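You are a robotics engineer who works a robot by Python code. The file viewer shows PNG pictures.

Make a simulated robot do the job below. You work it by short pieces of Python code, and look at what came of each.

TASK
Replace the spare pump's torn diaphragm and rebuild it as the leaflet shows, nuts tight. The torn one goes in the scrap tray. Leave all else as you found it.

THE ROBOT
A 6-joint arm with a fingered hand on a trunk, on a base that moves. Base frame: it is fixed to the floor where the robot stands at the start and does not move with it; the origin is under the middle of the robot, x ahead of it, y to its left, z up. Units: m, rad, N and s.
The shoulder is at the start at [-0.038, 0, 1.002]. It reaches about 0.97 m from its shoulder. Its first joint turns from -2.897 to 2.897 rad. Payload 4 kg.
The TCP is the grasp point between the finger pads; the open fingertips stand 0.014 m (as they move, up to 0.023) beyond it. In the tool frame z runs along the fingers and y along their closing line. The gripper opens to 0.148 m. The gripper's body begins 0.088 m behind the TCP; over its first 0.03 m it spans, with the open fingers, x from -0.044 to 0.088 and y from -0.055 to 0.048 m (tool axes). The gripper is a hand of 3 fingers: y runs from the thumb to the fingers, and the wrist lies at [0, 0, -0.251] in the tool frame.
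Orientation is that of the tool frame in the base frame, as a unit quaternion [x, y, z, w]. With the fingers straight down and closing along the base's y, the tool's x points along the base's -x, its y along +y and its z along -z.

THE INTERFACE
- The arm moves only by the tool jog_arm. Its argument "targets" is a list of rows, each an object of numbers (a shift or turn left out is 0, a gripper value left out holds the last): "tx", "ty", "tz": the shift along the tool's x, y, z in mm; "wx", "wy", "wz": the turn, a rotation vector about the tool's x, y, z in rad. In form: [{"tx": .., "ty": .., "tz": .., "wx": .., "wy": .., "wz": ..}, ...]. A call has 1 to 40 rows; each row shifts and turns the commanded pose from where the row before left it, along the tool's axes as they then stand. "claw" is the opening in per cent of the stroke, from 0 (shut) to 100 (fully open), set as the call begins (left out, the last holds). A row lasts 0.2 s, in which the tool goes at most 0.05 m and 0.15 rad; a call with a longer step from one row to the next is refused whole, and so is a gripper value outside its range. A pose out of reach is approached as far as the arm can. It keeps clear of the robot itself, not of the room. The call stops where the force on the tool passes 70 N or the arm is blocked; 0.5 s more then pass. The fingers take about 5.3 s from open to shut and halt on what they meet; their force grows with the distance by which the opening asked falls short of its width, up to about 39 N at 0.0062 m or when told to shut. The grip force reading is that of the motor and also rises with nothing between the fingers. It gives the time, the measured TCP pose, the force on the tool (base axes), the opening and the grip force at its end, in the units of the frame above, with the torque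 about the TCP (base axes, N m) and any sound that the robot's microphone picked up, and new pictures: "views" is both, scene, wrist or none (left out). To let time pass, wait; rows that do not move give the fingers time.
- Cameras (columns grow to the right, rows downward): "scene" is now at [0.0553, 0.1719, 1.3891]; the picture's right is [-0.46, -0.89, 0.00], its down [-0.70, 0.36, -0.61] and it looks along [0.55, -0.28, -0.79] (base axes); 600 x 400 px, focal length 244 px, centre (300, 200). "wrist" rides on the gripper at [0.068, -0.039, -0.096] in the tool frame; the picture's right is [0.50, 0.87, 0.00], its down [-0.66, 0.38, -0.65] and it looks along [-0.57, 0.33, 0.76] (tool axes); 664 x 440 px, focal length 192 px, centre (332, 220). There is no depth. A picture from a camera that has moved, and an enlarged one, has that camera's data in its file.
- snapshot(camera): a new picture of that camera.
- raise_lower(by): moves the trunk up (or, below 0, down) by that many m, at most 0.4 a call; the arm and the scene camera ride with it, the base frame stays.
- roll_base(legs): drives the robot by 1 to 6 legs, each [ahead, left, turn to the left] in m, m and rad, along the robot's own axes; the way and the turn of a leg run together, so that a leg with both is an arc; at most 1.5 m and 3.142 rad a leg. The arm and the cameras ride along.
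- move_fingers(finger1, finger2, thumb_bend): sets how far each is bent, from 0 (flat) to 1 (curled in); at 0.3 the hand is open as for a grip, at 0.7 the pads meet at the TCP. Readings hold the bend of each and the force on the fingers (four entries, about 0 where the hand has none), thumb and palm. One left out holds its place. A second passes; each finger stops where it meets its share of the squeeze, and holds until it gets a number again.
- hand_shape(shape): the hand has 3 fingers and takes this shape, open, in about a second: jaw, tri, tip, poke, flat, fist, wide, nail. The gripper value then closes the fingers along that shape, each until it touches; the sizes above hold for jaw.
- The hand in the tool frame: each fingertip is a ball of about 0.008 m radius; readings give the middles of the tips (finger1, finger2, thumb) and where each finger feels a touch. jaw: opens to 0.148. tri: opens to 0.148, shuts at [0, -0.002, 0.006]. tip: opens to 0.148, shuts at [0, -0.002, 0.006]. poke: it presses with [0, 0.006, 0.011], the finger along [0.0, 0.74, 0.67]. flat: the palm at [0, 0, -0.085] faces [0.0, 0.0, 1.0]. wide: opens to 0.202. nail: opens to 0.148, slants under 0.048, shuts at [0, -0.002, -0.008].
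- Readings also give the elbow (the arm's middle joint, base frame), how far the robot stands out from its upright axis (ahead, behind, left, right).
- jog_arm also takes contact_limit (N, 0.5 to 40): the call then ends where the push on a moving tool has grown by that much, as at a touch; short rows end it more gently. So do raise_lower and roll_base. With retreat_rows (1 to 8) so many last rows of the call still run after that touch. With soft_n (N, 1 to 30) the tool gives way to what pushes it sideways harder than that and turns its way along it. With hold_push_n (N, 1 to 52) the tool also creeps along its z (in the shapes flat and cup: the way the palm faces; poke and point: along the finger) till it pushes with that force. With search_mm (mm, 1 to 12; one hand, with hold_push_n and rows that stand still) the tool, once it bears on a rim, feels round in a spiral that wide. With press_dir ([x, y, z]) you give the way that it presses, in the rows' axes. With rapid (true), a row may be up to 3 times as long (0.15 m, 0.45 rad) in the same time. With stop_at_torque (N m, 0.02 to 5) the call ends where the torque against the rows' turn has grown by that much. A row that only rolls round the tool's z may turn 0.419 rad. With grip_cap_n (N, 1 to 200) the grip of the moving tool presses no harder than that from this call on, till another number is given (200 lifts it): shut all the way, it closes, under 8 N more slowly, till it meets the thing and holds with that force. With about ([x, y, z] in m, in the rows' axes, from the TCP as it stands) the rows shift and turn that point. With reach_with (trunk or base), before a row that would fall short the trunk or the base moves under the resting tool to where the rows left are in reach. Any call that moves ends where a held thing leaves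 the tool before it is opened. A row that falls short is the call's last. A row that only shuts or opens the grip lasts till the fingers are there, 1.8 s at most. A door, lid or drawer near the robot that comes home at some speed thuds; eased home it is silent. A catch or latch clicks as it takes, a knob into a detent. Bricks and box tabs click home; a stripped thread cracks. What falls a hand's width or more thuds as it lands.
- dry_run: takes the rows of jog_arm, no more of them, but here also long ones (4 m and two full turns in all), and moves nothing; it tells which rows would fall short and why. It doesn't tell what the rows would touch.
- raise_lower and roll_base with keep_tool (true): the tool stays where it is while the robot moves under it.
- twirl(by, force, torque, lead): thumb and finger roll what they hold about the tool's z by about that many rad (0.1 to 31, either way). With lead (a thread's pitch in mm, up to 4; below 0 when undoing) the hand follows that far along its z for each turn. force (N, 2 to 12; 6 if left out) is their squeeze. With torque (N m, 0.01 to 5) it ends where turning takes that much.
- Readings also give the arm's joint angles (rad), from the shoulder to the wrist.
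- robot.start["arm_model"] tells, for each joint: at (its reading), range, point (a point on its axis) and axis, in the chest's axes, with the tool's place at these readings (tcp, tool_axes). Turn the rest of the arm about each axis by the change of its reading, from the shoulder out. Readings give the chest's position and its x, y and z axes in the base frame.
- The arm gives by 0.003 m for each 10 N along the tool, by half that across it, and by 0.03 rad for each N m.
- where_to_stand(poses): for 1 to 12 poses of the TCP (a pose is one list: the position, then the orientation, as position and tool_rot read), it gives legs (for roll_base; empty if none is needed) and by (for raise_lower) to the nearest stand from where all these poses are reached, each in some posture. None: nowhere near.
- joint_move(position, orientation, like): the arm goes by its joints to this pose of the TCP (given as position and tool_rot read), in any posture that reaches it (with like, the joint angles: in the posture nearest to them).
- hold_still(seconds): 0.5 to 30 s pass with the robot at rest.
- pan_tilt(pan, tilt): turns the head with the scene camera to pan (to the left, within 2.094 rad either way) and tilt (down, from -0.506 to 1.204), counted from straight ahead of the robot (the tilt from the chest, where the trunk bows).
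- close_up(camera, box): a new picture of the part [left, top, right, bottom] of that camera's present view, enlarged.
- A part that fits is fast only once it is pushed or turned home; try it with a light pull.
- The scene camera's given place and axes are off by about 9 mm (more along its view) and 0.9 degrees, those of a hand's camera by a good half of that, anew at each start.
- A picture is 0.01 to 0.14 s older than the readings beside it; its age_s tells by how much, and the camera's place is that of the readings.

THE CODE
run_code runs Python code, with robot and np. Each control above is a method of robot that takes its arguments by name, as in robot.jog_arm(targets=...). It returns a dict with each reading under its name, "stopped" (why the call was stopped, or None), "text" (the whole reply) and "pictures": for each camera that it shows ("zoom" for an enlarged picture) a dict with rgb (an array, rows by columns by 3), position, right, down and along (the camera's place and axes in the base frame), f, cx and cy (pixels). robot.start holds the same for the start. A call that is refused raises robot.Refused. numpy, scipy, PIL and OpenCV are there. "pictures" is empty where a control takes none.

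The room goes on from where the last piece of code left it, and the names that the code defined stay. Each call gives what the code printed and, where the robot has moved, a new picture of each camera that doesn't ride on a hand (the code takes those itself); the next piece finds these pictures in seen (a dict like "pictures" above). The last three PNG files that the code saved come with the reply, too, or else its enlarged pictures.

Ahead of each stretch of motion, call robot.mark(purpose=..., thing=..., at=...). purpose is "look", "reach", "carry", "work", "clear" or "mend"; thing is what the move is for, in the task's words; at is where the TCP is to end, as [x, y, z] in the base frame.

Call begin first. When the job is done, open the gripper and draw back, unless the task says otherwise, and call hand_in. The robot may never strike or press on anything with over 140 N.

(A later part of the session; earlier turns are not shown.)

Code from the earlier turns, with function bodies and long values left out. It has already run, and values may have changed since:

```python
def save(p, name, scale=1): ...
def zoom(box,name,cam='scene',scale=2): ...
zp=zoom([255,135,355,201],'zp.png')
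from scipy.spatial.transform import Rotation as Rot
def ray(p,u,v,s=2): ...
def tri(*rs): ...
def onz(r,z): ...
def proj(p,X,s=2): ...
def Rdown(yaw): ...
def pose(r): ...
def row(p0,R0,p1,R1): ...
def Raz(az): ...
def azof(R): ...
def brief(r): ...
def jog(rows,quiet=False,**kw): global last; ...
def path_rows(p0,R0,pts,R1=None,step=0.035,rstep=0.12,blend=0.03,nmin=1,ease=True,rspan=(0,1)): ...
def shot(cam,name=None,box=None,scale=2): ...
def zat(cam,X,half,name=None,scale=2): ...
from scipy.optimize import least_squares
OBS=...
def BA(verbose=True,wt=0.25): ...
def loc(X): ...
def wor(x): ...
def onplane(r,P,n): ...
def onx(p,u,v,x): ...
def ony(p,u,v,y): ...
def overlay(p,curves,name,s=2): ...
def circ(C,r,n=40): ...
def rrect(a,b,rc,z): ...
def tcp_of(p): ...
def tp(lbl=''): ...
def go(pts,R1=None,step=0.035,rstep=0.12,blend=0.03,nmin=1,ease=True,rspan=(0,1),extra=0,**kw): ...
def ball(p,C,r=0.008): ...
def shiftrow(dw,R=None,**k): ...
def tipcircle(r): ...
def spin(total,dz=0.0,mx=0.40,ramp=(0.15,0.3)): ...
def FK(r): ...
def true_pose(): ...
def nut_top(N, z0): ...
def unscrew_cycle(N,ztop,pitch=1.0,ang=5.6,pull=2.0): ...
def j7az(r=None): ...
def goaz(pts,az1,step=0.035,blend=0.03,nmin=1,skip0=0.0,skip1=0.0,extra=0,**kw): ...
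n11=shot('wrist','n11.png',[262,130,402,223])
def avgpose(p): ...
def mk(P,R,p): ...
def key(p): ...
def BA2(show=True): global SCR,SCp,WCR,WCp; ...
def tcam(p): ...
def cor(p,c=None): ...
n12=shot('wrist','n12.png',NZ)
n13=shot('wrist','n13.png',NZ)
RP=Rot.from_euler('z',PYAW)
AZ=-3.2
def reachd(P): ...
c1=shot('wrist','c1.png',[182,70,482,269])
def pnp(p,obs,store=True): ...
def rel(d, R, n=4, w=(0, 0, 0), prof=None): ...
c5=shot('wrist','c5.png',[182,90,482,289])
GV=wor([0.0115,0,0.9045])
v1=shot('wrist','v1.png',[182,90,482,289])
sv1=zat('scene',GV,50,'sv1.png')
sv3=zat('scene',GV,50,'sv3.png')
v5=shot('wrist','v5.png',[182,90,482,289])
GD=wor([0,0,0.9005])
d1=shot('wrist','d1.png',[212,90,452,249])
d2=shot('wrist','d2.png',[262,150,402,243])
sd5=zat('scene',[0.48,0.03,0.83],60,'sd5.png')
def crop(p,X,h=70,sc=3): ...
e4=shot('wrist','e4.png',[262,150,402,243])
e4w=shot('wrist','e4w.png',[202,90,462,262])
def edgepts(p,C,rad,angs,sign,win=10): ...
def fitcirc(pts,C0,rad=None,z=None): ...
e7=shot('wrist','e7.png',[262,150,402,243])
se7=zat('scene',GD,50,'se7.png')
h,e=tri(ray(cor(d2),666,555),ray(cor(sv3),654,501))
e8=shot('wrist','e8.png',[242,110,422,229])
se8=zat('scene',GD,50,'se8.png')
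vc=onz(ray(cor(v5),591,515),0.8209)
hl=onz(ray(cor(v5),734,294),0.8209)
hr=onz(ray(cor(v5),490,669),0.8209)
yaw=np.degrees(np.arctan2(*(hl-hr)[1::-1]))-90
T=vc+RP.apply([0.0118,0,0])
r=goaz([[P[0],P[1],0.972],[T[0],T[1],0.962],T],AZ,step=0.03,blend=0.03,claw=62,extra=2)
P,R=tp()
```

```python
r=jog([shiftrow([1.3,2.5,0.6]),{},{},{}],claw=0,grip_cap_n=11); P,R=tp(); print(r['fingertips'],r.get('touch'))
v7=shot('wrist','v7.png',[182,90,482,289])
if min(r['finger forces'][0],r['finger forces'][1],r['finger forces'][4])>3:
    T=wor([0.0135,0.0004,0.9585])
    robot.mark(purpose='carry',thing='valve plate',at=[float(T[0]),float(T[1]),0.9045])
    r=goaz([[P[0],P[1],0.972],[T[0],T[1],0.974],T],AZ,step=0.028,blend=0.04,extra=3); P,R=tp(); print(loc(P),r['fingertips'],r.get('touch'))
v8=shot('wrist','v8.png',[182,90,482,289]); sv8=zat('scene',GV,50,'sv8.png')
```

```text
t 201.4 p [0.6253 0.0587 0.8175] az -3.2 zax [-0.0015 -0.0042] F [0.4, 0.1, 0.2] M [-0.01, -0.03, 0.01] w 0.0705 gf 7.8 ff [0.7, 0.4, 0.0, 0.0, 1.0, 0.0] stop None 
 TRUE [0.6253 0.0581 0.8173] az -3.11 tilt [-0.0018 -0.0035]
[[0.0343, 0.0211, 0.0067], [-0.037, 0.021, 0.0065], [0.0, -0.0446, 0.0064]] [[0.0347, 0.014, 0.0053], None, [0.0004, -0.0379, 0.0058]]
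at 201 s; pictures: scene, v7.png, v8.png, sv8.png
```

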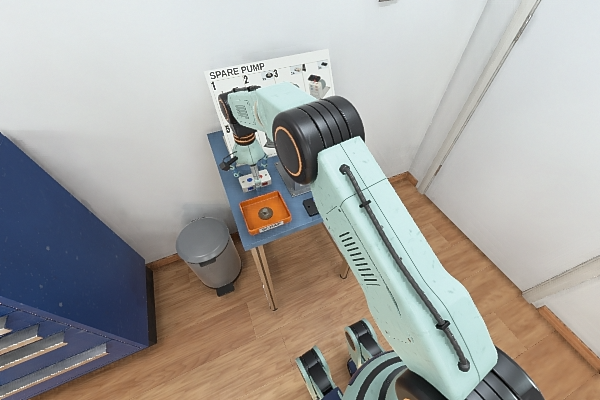

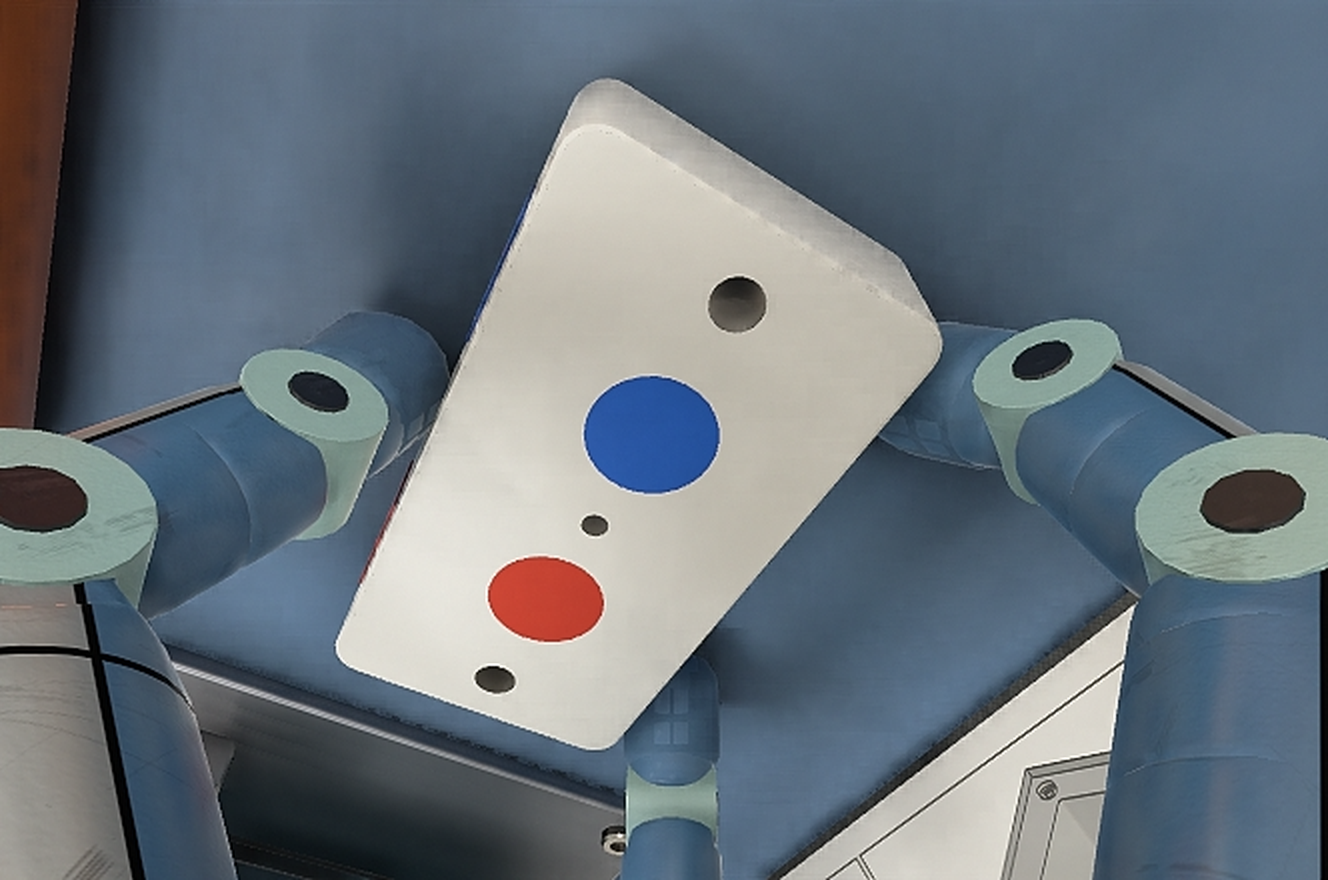

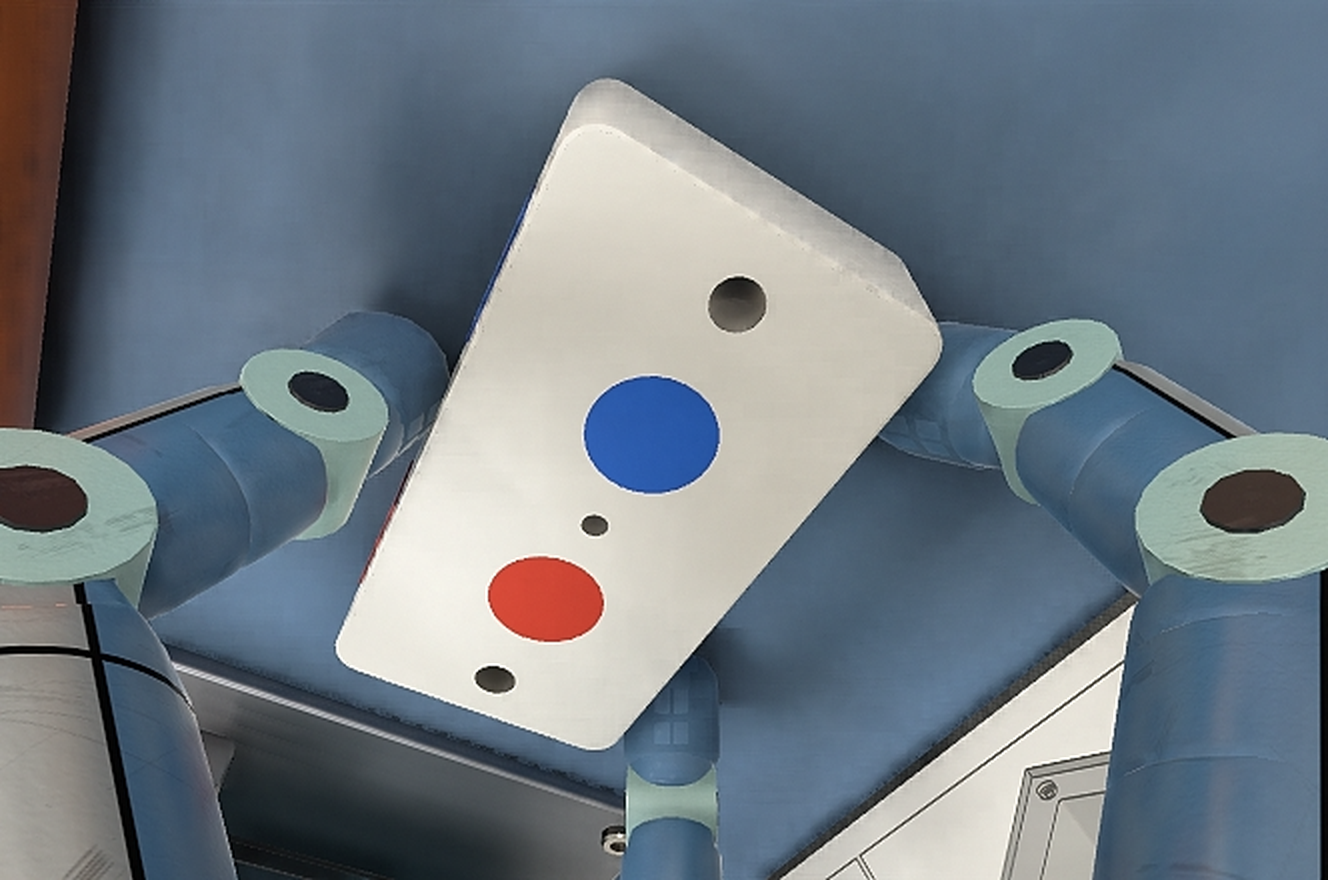

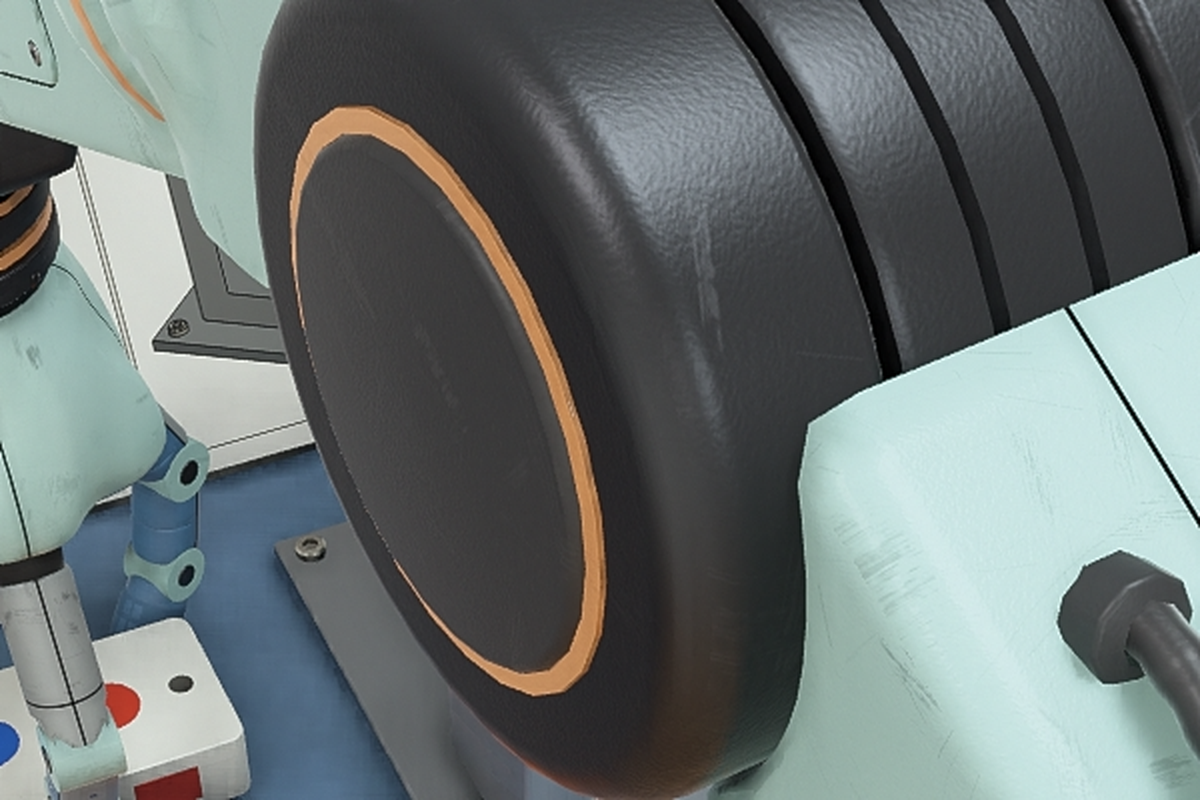

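```python
r=jog([{}]*5); P,R=tp(); print(r['fingertips'],r.get('touch'))
v7=shot('wrist','v7.png',[182,90,482,289])
if min(r['finger forces'][0],r['finger forces'][1],r['finger forces'][4])>3:
    T=wor([0.0135,0.0004,0.9580])
    robot.mark(purpose='carry',thing='valve plate',at=[float(T[0]),float(T[1]),0.9045])
    r=goaz([[P[0],P[1],0.970],[T[0],T[1],0.974],T],AZ,step=0.028,blend=0.04,extra=3); P,R=tp(); print(loc(P),r['fingertips'],r.get('touch'))
    v8=shot('wrist','v8.png',[182,90,482,289]); sv8=zat('scene',GV,50,'sv8.png')
```

```text
t 202.5 p [0.6253 0.0587 0.8174] az -3.2 zax [-0.0015 -0.0042] F [0.1, -0.9, 0.7] M [-0.02, 0.04, -0.01] w 0.0631 gf 10.7 ff [7.2, 7.8, 0.0, 0.1, 14.7, 0.0] stop None 
 TRUE [0.6253 0.0582 0.8173] az -3.11 tilt [-0.0024 -0.0037]
[[0.0281, 0.0177, 0.0056], [-0.0269, 0.0184, 0.0048], [0.0002, -0.0444, 0.0066]] [[0.0277, 0.0127, 0.0048], [-0.0264, 0.0135, 0.0053], [0.0004, -0.0388, 0.0066]]
t 206.2 p [ 0.5552 -0.0863  0.9593] az -3.2 zax [-0.0015 -0.0042] F [-0.1, 0.6, -0.5] M [0.01, 0.04, 0.0] w 0.0638 gf 11.5 ff [7.4, 7.5, 0.0, 0.1, 15.0, 0.1] stop None 
 TRUE [ 0.5552 -0.0869  0.9597] az -3.09 tilt [-0.0015 -0.0037]
[0.0138 0.0017 0.9597] [[0.0284, 0.0171, 0.0056], [-0.0275, 0.018, 0.0055], [-0.0003, -0.0451, 0.0058]] [[0.0283, 0.0115, 0.0052], [-0.0276, 0.012, 0.0052], [0.0005, -0.04, 0.0059]]
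at 206 s; pictures: scene, v7.png, v8.png, sv8.png
```

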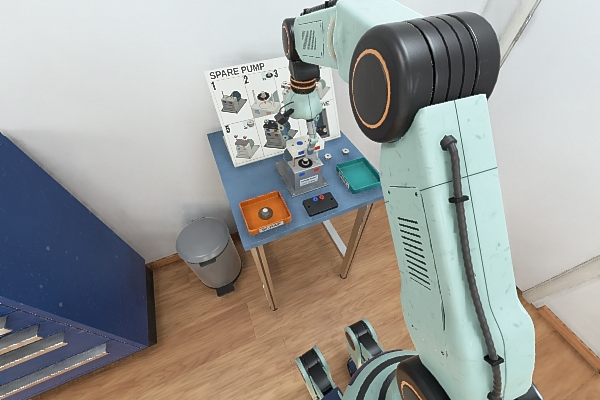

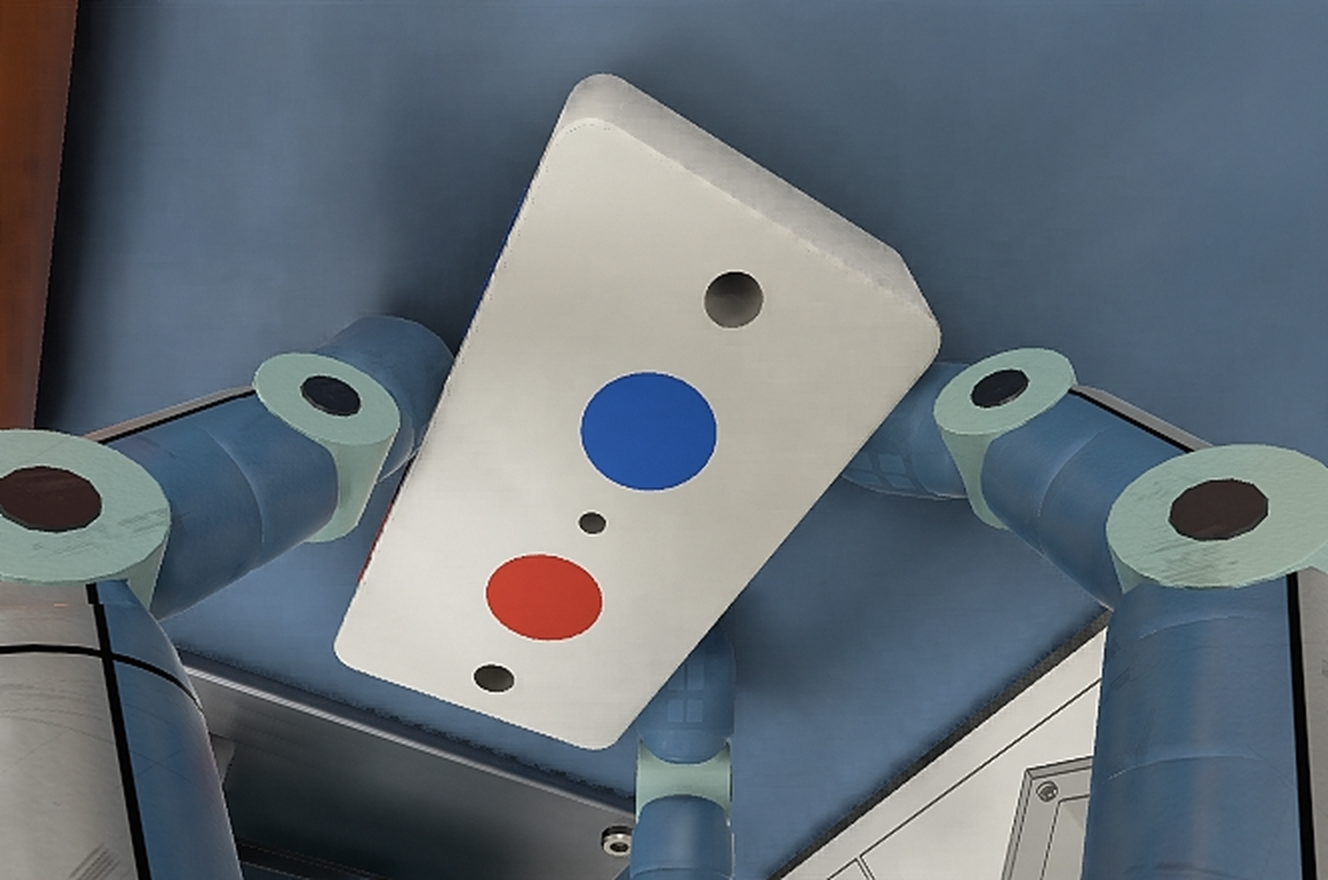

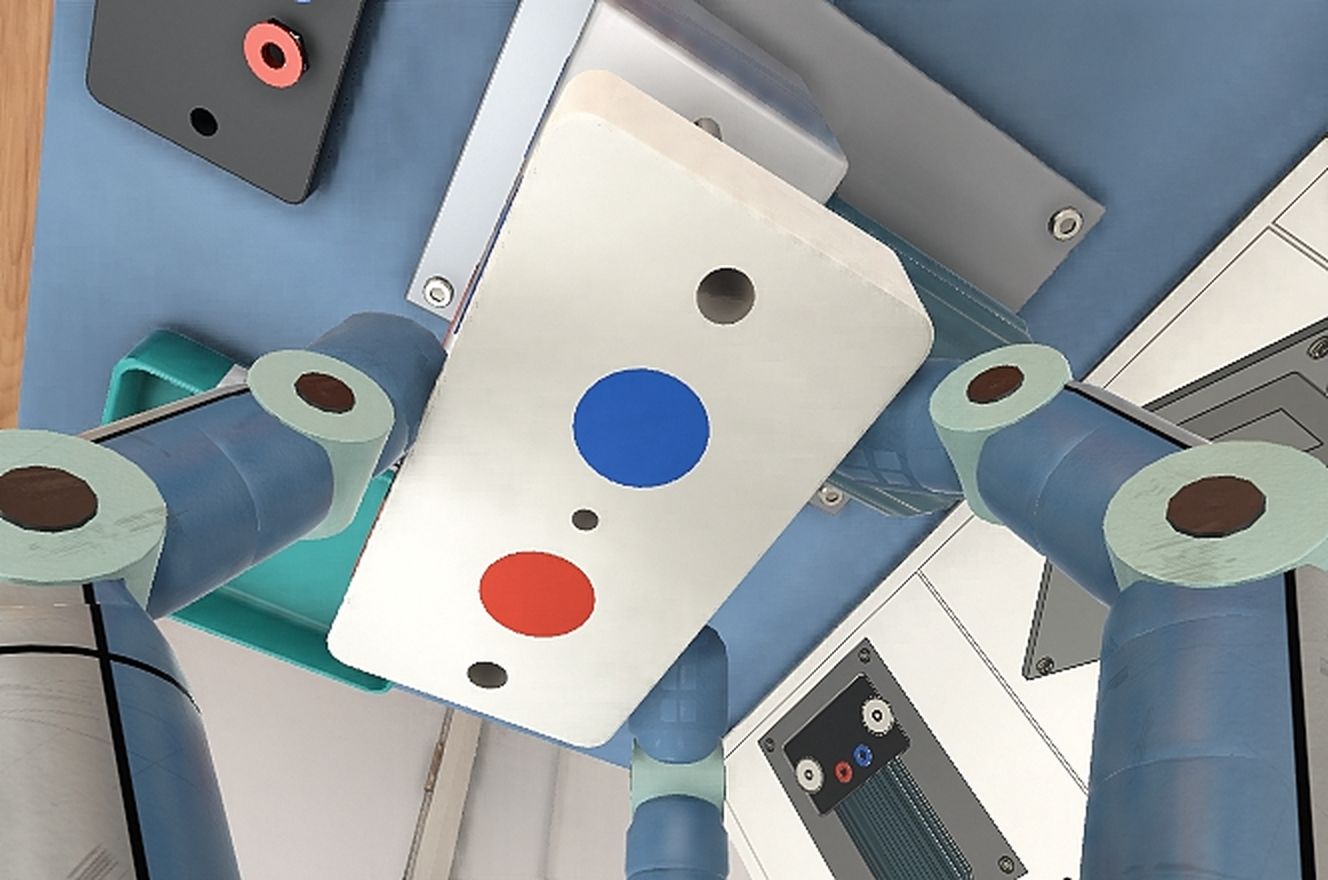

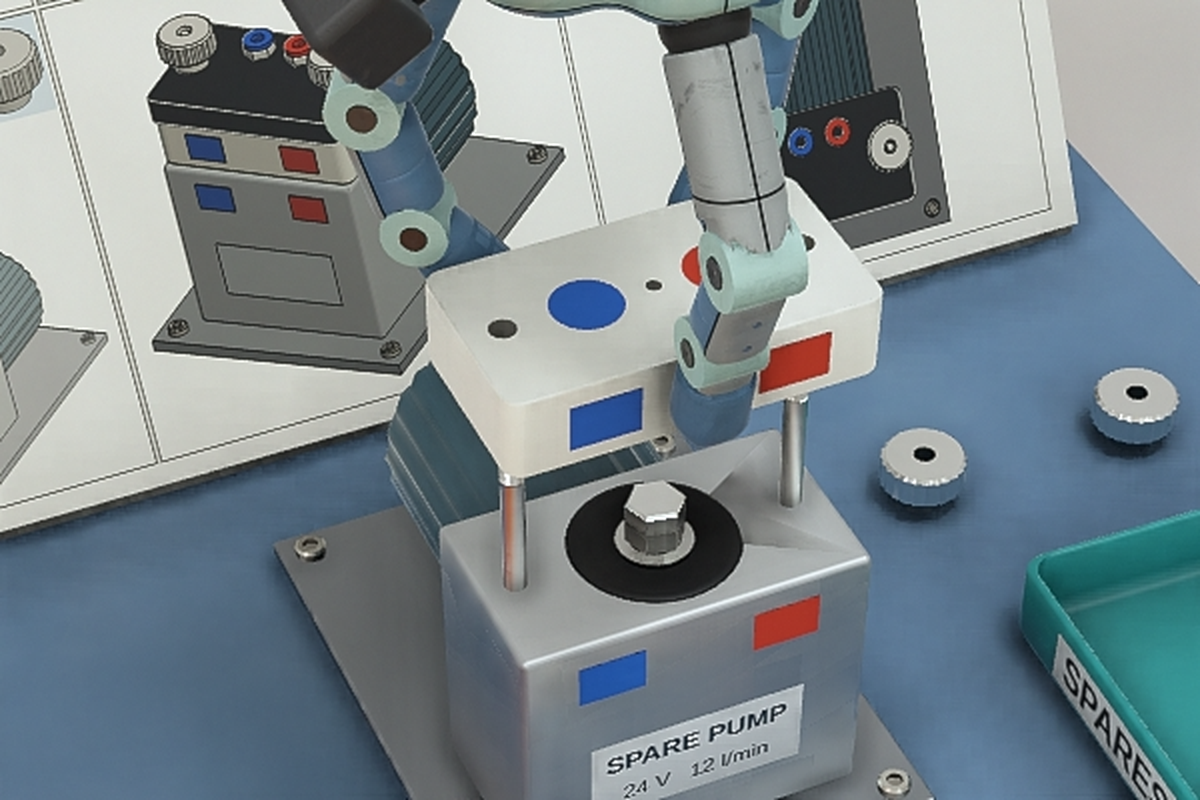

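```python
OBS['studL']=[(c1,736,343),(v1,760,411),(d1,884,449),(d2,1076,461),(e4,1084,334),(e7,1129,453),(e8,910,392),(n12,684,455),(n13,686,440),(n11,694,597),(se8,492,391)]
OBS['studR']+=[(c1,507,706),(v1,468,806)]
OBS['screwBL']=[(c1,1099,325),(d1,1277,358),(e4w,1258,359),(zp,260,344)]
OBS['screwFR']+=[(c1,429,398),(v1,398,377),(d1,416,447),(d2,181,296),(e4,222,255),(e7,197,294),(e8,341,427)]
OBS['screwBR']+=[(e8,1011,759)]
OBS['nutL']+=[(n12,684,465)]
OBS['blueport']+=[(c1,713,516)]; OBS['redport']+=[(c1,650,606)]
PT=BA2(show=False)
for k in ('studL','studR','screwFR','screwFL','screwBL','screwBR','nutL','nutR'): print(k,PT[k],loc(PT[k]))
P,R=pnp(v8,[('screwFR',438,293),('screwBL',1066,224),('screwBR',830,496)])
ztop0=0.9069
def vloc(u,v): return onx(sv1,u,v,-0.0262)-[0,0,ztop0]
VM=dict(hl=np.array([0,0.038,0]),hr=np.array([0,-0.038,0]),c=np.zeros(3),btl=vloc(575,594),btr=vloc(643,573),bbr=vloc(643,610),bbl=vloc(577,631),rtr=vloc(822,517),rbr=vloc(819,553))
print(VM)
def fitpart(M,obs,z0):
    cc=[cor(p) for n,p,u,v in obs]
    def res(x):
        Rr=Rot.from_rotvec(x[3:]); return np.r_[np.ravel([proj(c,wor(x[:3]+Rr.apply(M[n])))-[u,v] for c,(n,p,u,v) in zip(cc,obs)]),x[3:]/0.03]
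    s=least_squares(res,[0,0,z0,0,0,0],x_scale=1e-3); sd=np.sqrt(np.diag(np.linalg.inv(s.jac.T@s.jac)))
    print('part',s.x[:3],'rot deg',np.degrees(s.x[3:]),'sd',sd[:3]*1000,np.degrees(sd[3:]),'\nres',np.round(s.fun[:-3],1)); return s.x[:3],Rot.from_rotvec(s.x[3:])
t,Rr=fitpart(VM,[('hl',v8,725.5,296),('c',v8,585,519.5),('hr',v8,487,675),('hl',sv8,502,328),('c',sv8,654,285),('btl',sv8,570,409),('btr',sv8,642,388),('bbr',sv8,642,429),('bbl',sv8,571,451),('rtr',sv8,832,331),('rbr',sv8,829,371)],0.963)
for y in (0.038,-0.038): print('hole bottom',t+Rr.apply([0,y,-0.022]))
cur=[[wor(t+Rr.apply(q)) for q in rrect(0.026,0.047,0.005,z)] for z in (0,-0.022)]+[circ([PT[k][0],PT[k][1],0.885],0.003) for k in ('studL','studR')]
overlay(v8,cur,'o1.png'); overlay(sv8,cur,'o2.png')
```

```text
sd [0.2672 0.2376 6.9233 1.1816 1.1162 1.4622]
wrist cam in tool [ 0.0688 -0.0407 -0.1016] [[ 0.497   0.8677  0.0012]
 [-0.6568  0.3771 -0.653 ]
 [-0.5671  0.3238  0.7573]]
studL [ 0.5435 -0.05    0.9336] [-0.      0.0379  0.9336]
studR [ 0.5392 -0.1256  0.9336] [-0.0001 -0.0378  0.9336]
screwFR [ 0.5023 -0.1417  0.8067] [-0.036  -0.056   0.8067]
screwFL [ 0.5086 -0.0298  0.807 ] [-0.036   0.0561  0.807 ]
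screwBL [ 0.6611 -0.0385  0.8059] [0.1168 0.0559 0.8059]
screwBR [ 0.654  -0.1507  0.8074] [ 0.116  -0.0565  0.8074]
nutL [ 0.5435 -0.05    0.9345] [-0.      0.0379  0.9345]
nutR [ 0.5392 -0.1256  0.9346] [-0.0001 -0.0378  0.9346]
pnp [ 0.5552 -0.0866  0.9599] loc [0.0137 0.002  0.9599] az -3.08 tilt [-0.0014 -0.0034] d [-0.   0.3  0.3  0.3 -0.1  0.1] res [-1.3 -0.3  0.9 -0.3  0.9  0.5]
{'hl': array([0.   , 0.038, 0.   ]), 'hr': array([ 0.   , -0.038,  0.   ]), 'c': array([0., 0., 0.]), 'btl': array([-0.0262,  0.0332, -0.005 ]), 'btr': array([-0.0262,  0.0153, -0.005 ]), 'bbr': array([-0.0262,  0.0152, -0.0173]), 'bbl': array([-0.0262,  0.0328, -0.0174]), 'rtr': array([-0.0262, -0.0329, -0.0048]), 'rbr': array([-0.0262, -0.0328, -0.0167])}
part [-0.0004  0.0015  0.9646] rot deg [0.369  0.0746 0.6724] sd [0.1057 0.1002 0.1709] [0.1934 0.4522 0.1502] 
res [-0.1  0.2 -0.3  0.6  0.1  0.3  0.7  0.8 -0.1  0.5 -0.6 -0.3 -0.2 -0.6 -0.5  0.7  0.4  0.1 -0.3 -0.5 -0.8  0.5]
hole bottom [-0.0009  0.0396  0.9428]
hole bottom [-0.     -0.0364  0.9423]
at 206 s; pictures: o1.png, o2.png
```

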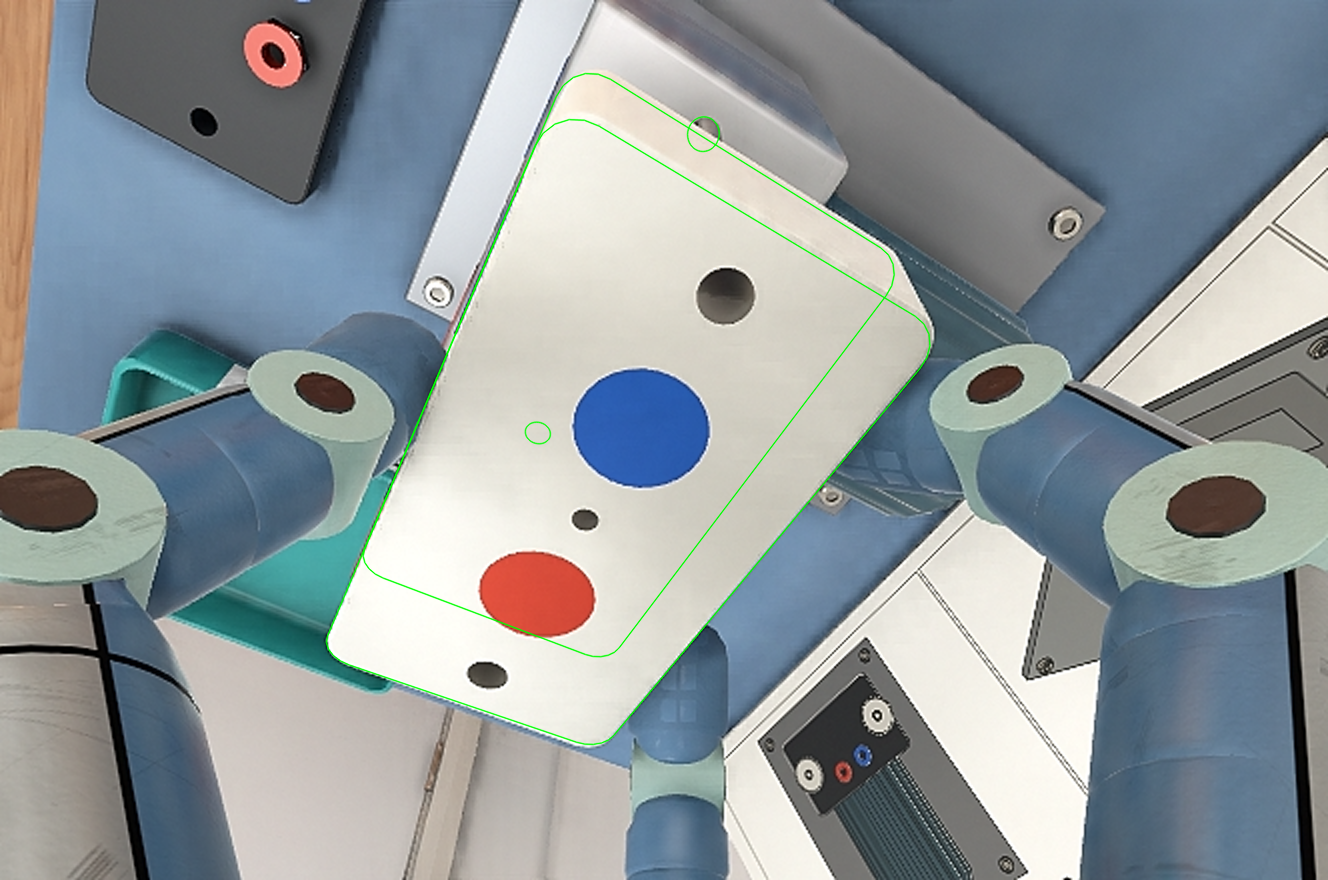

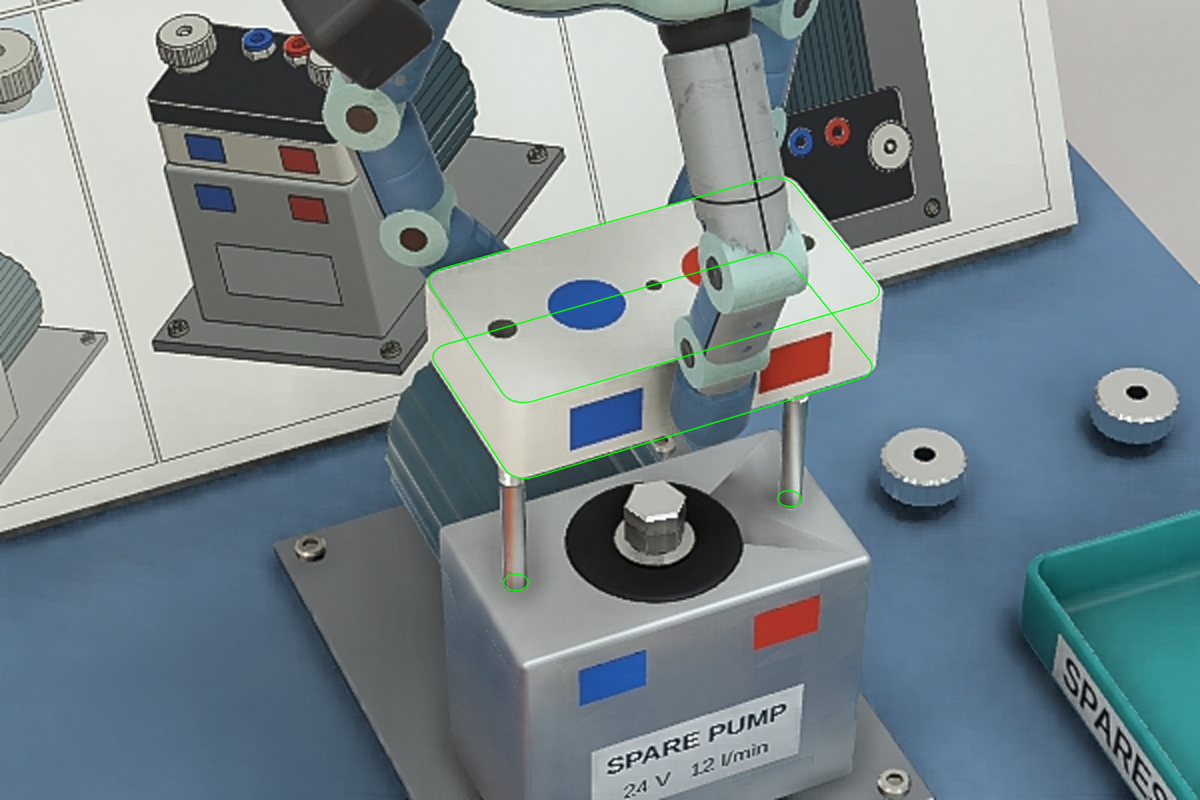

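```python
rows=rel(RP.apply([0.0007,-0.0015,-0.005]),Raz(AZ),3,w=RP.apply(np.radians([-0.3,0,-0.65])))+[dict(tz=1.5)]*5+[dict(tz=2.5)]*2
r=jog(rows,contact_limit=4); P,R=tp(); print(loc(P),r['fingertips'])
v9=shot('wrist','v9.png',[182,90,482,289]); sv9=zat('scene',GV,50,'sv9.png')
```

```text
t 209.1 p [ 0.5554 -0.0896  0.9417] az -3.6 zax [-0.0015 -0.0014] F [0.6, 3.0, -0.5] M [0.02, 0.01, -0.04] w 0.063 gf 11.0 ff [7.1, 8.1, 0.0, 0.0, 14.7, 0.1] stop stopped in row 10: the force on the tool changed by as much as was asked; the commanded pose now lies on the row's line, as far along as the tool got 
 TRUE [ 0.5554 -0.0896  0.9418] az -3.65 tilt [-0.0026 -0.0017]
[ 0.0141 -0.001   0.9418] [[0.0292, 0.0177, 0.0048], [-0.0273, 0.0183, 0.005], [-0.0003, -0.0451, 0.0058]]
at 209 s; pictures: scene, v9.png, sv9.png
```

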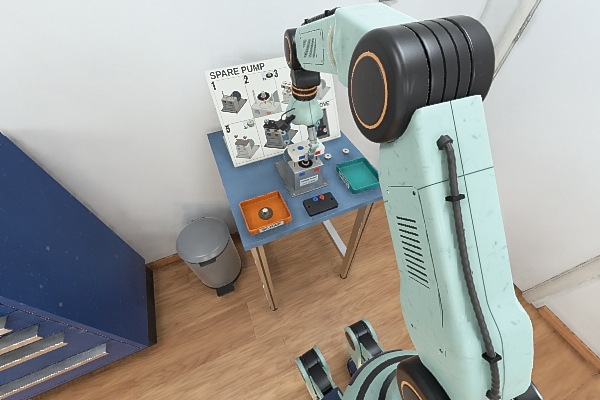

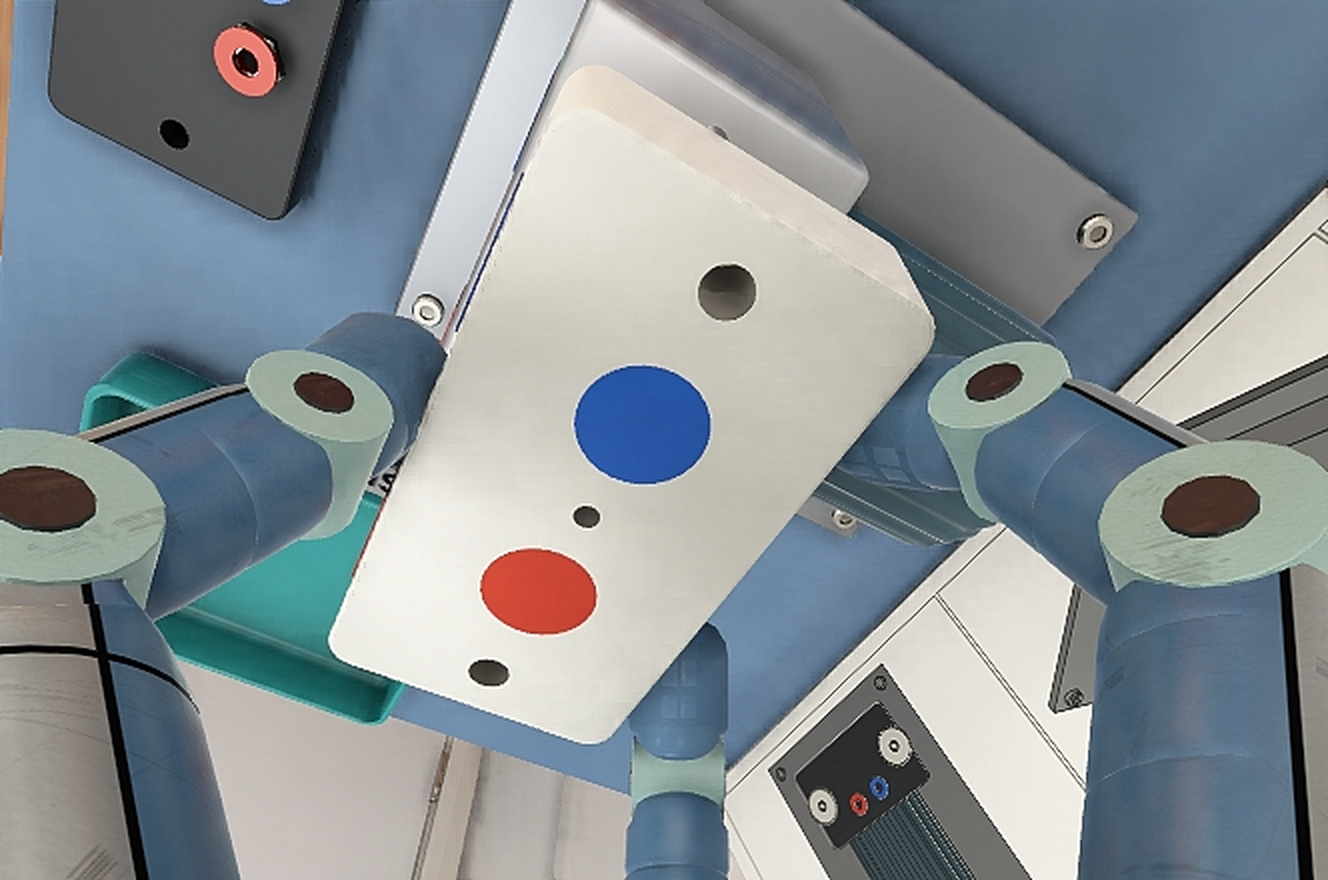

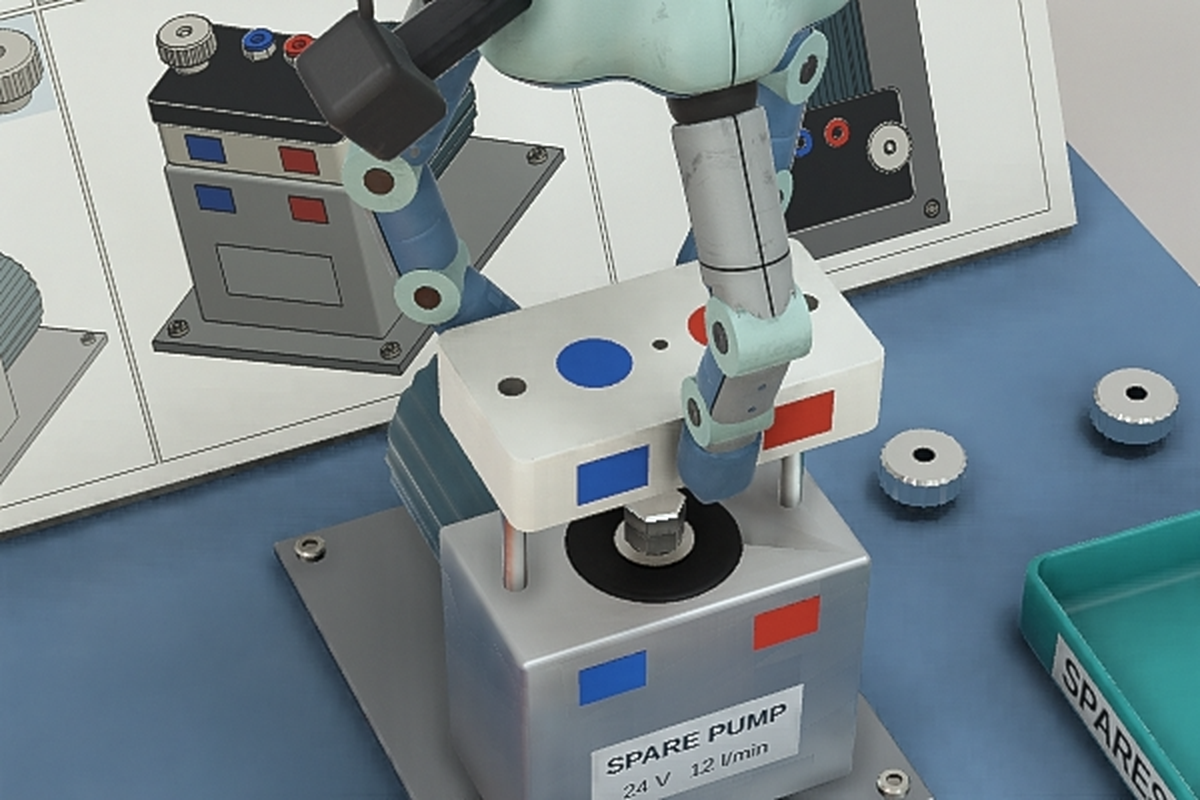

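```python
rows=[shiftrow([0.1,1.2,-2])]+[dict(tz=4)]*8+[dict(tz=2.5)]+[dict(tz=1.2)]*5
r=jog(rows,contact_limit=7); P,R=tp(); print(loc(P),r['fingertips'])
v10=shot('wrist','v10.png',[182,90,482,289]); sv10=zat('scene',GV,50,'sv10.png')
```

```text
t 212.2 p [ 0.556  -0.087   0.9016] az -3.6 zax [-0.0001 -0.0028] F [-0.5, -0.1, 1.3] M [-0.01, 0.03, -0.04] w 0.0629 gf 10.7 ff [7.6, 7.9, 0.0, 0.1, 14.9, 0.0] stop None 
 TRUE [ 0.556  -0.0876  0.9025] az -3.55 tilt [-0.0003 -0.0033]
[0.0146 0.001  0.9025] [[0.0278, 0.0165, 0.0056], [-0.028, 0.0183, 0.0057], [-0.0003, -0.0451, 0.0058]]
at 212 s; pictures: scene, v10.png, sv10.png
```

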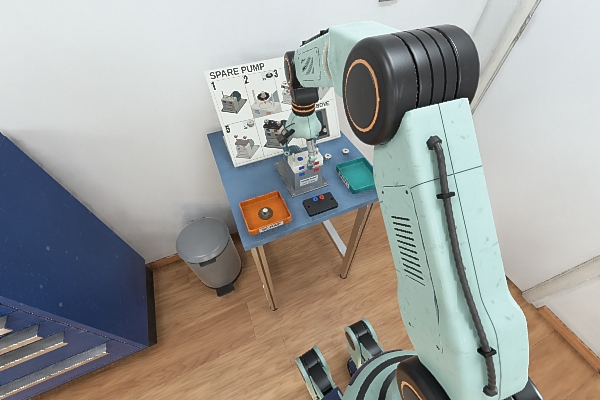

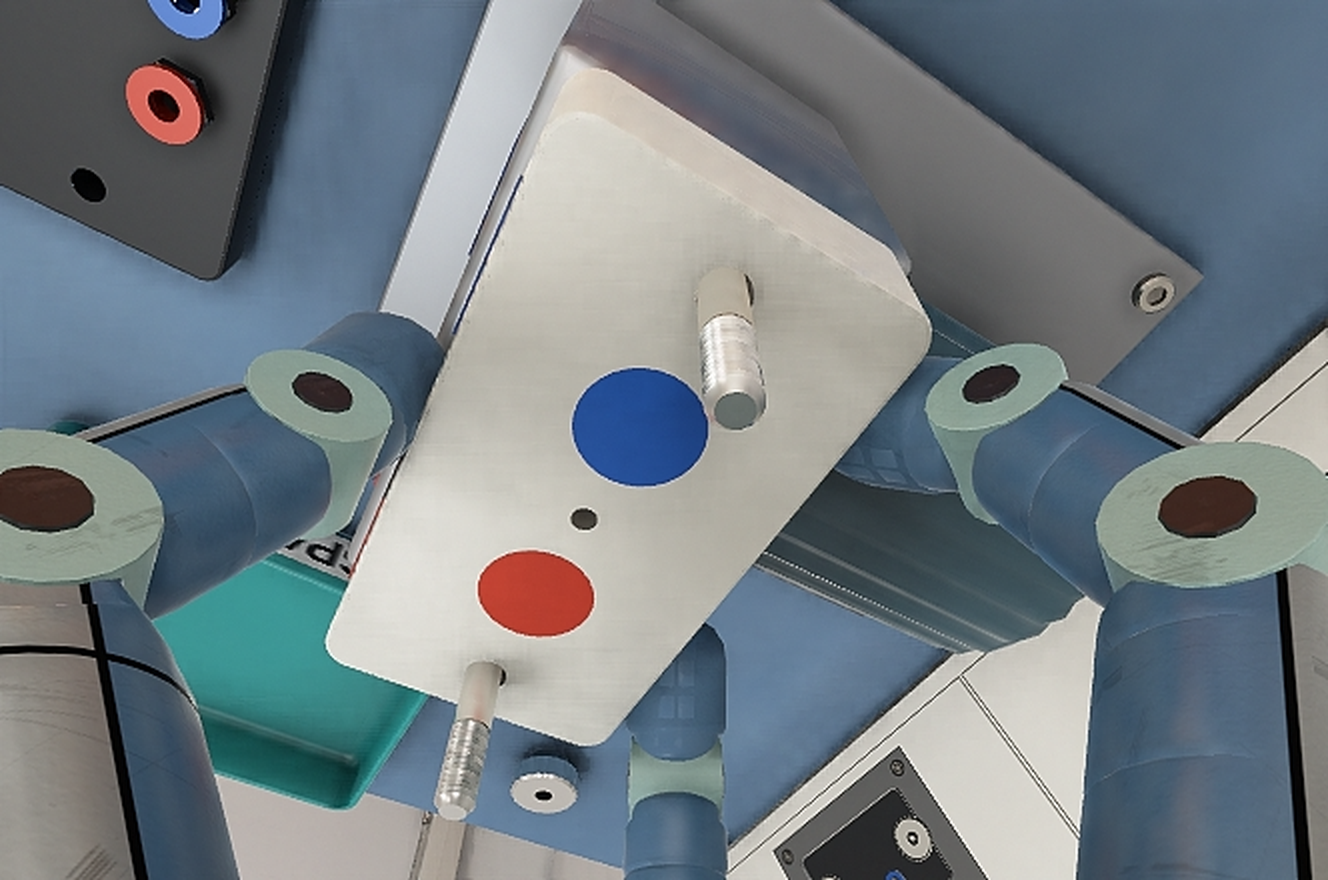

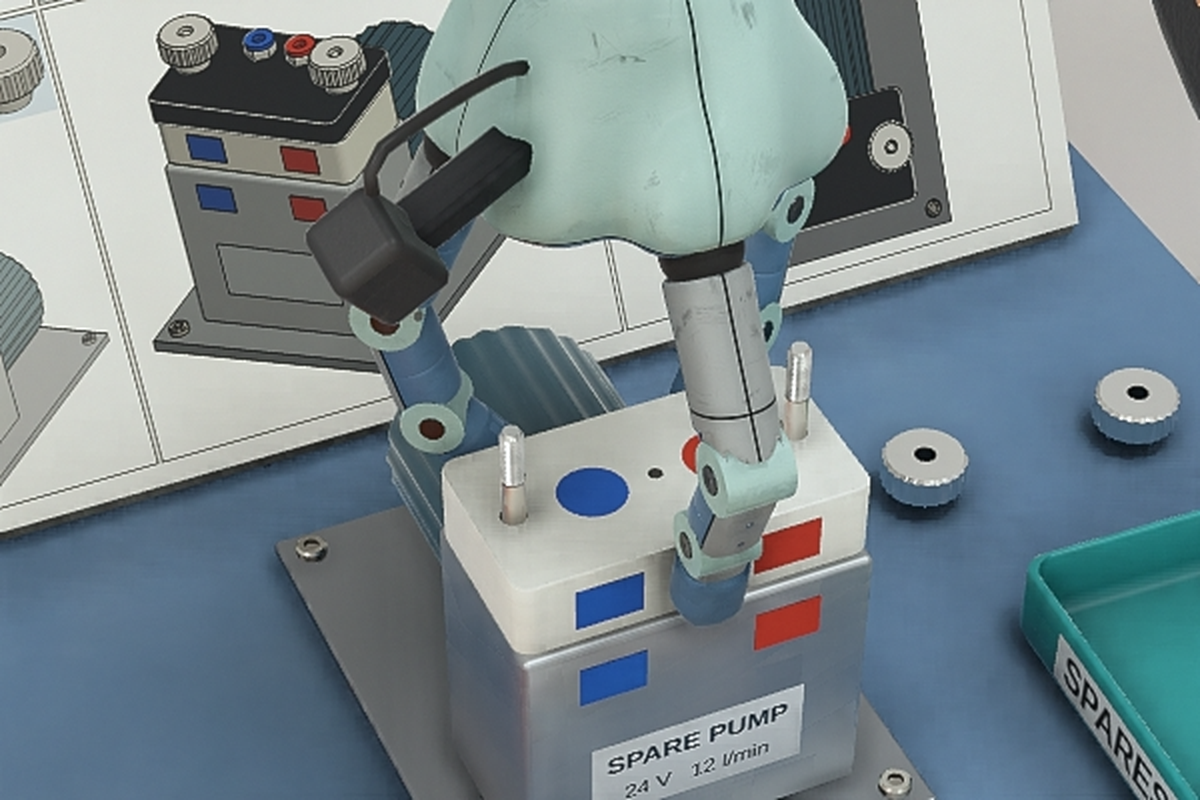

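```python
r=jog([dict(tz=0.6),dict(tz=0.6)],contact_limit=5); tp()
robot.mark(purpose='clear',thing='valve plate',at=[float(GV[0]),float(GV[1]),0.97])
r=jog([{}],claw=64); P,R=tp()
sv11=zat('scene',GV,50,'sv11.png')
hl=onz(ray(cor(c5),702,266),0.8117); hr=onz(ray(cor(c5),473,638),0.8117); cc_=(hl+hr)/2
print(cc_,np.linalg.norm(hl-hr),np.degrees(np.arctan2(*(hl-hr)[1::-1]))-90, (onz(ray(cor(sd5),926,487),0.8117)+onz(ray(cor(sd5),1153,408),0.8117))/2)
T=cc_+RP.apply([0.0125,0,0]); T[2]=0.8152
robot.mark(purpose='reach',thing='pump cover',at=[float(x) for x in T])
r=goaz([[P[0],P[1],0.972],[T[0],T[1],0.972],T+[0,0,0.012]],AZ,step=0.03,blend=0.03,extra=2); P,R=tp(); print(P-T)
c6=shot('wrist','c6.png',[182,90,482,289])
```

```text
t 212.8 p [ 0.556  -0.087   0.9013] az -3.6 zax [-0.0015 -0.0014] F [0.5, -0.3, 3.3] M [0.02, 0.04, 0.02] w 0.0629 gf 10.9 ff [7.6, 8.0, 0.0, 0.1, 15.4, 0.0] stop None 
 TRUE [ 0.5557 -0.0876  0.9019] az -3.55 tilt [-0.0022 -0.0026]
t 215.1 p [ 0.556  -0.087   0.9016] az -3.6 zax [-0.0015 -0.0014] F [-0.2, 0.1, -0.2] M [0.01, 0.02, -0.03] w 0.0951 gf 0.1 ff [0.0, 0.1, 0.0, 0.0, 0.0, 0.0] stop None 
 TRUE [ 0.5558 -0.0875  0.902 ] az -3.56 tilt [-0.0023 -0.0018]
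[ 0.4346 -0.0836  0.8117] 0.07561286332339771 -4.0402401351698956 [ 0.4354 -0.0838  0.8117]
t 218.3 p [ 0.446  -0.0864  0.8243] az -3.6 zax [-0.0015 -0.0014] F [0.2, 0.4, -0.3] M [-0.03, 0.03, 0.01] w 0.0956 gf 0.2 ff [0.1, 0.1, 0.1, 0.1, 0.0, 0.0] stop None 
 TRUE [ 0.4462 -0.0871  0.8246] az -3.55 tilt [-0.0028 -0.0025]
[-0.0009 -0.0029  0.0094]
at 218 s; pictures: scene, sv11.png, c6.png
```

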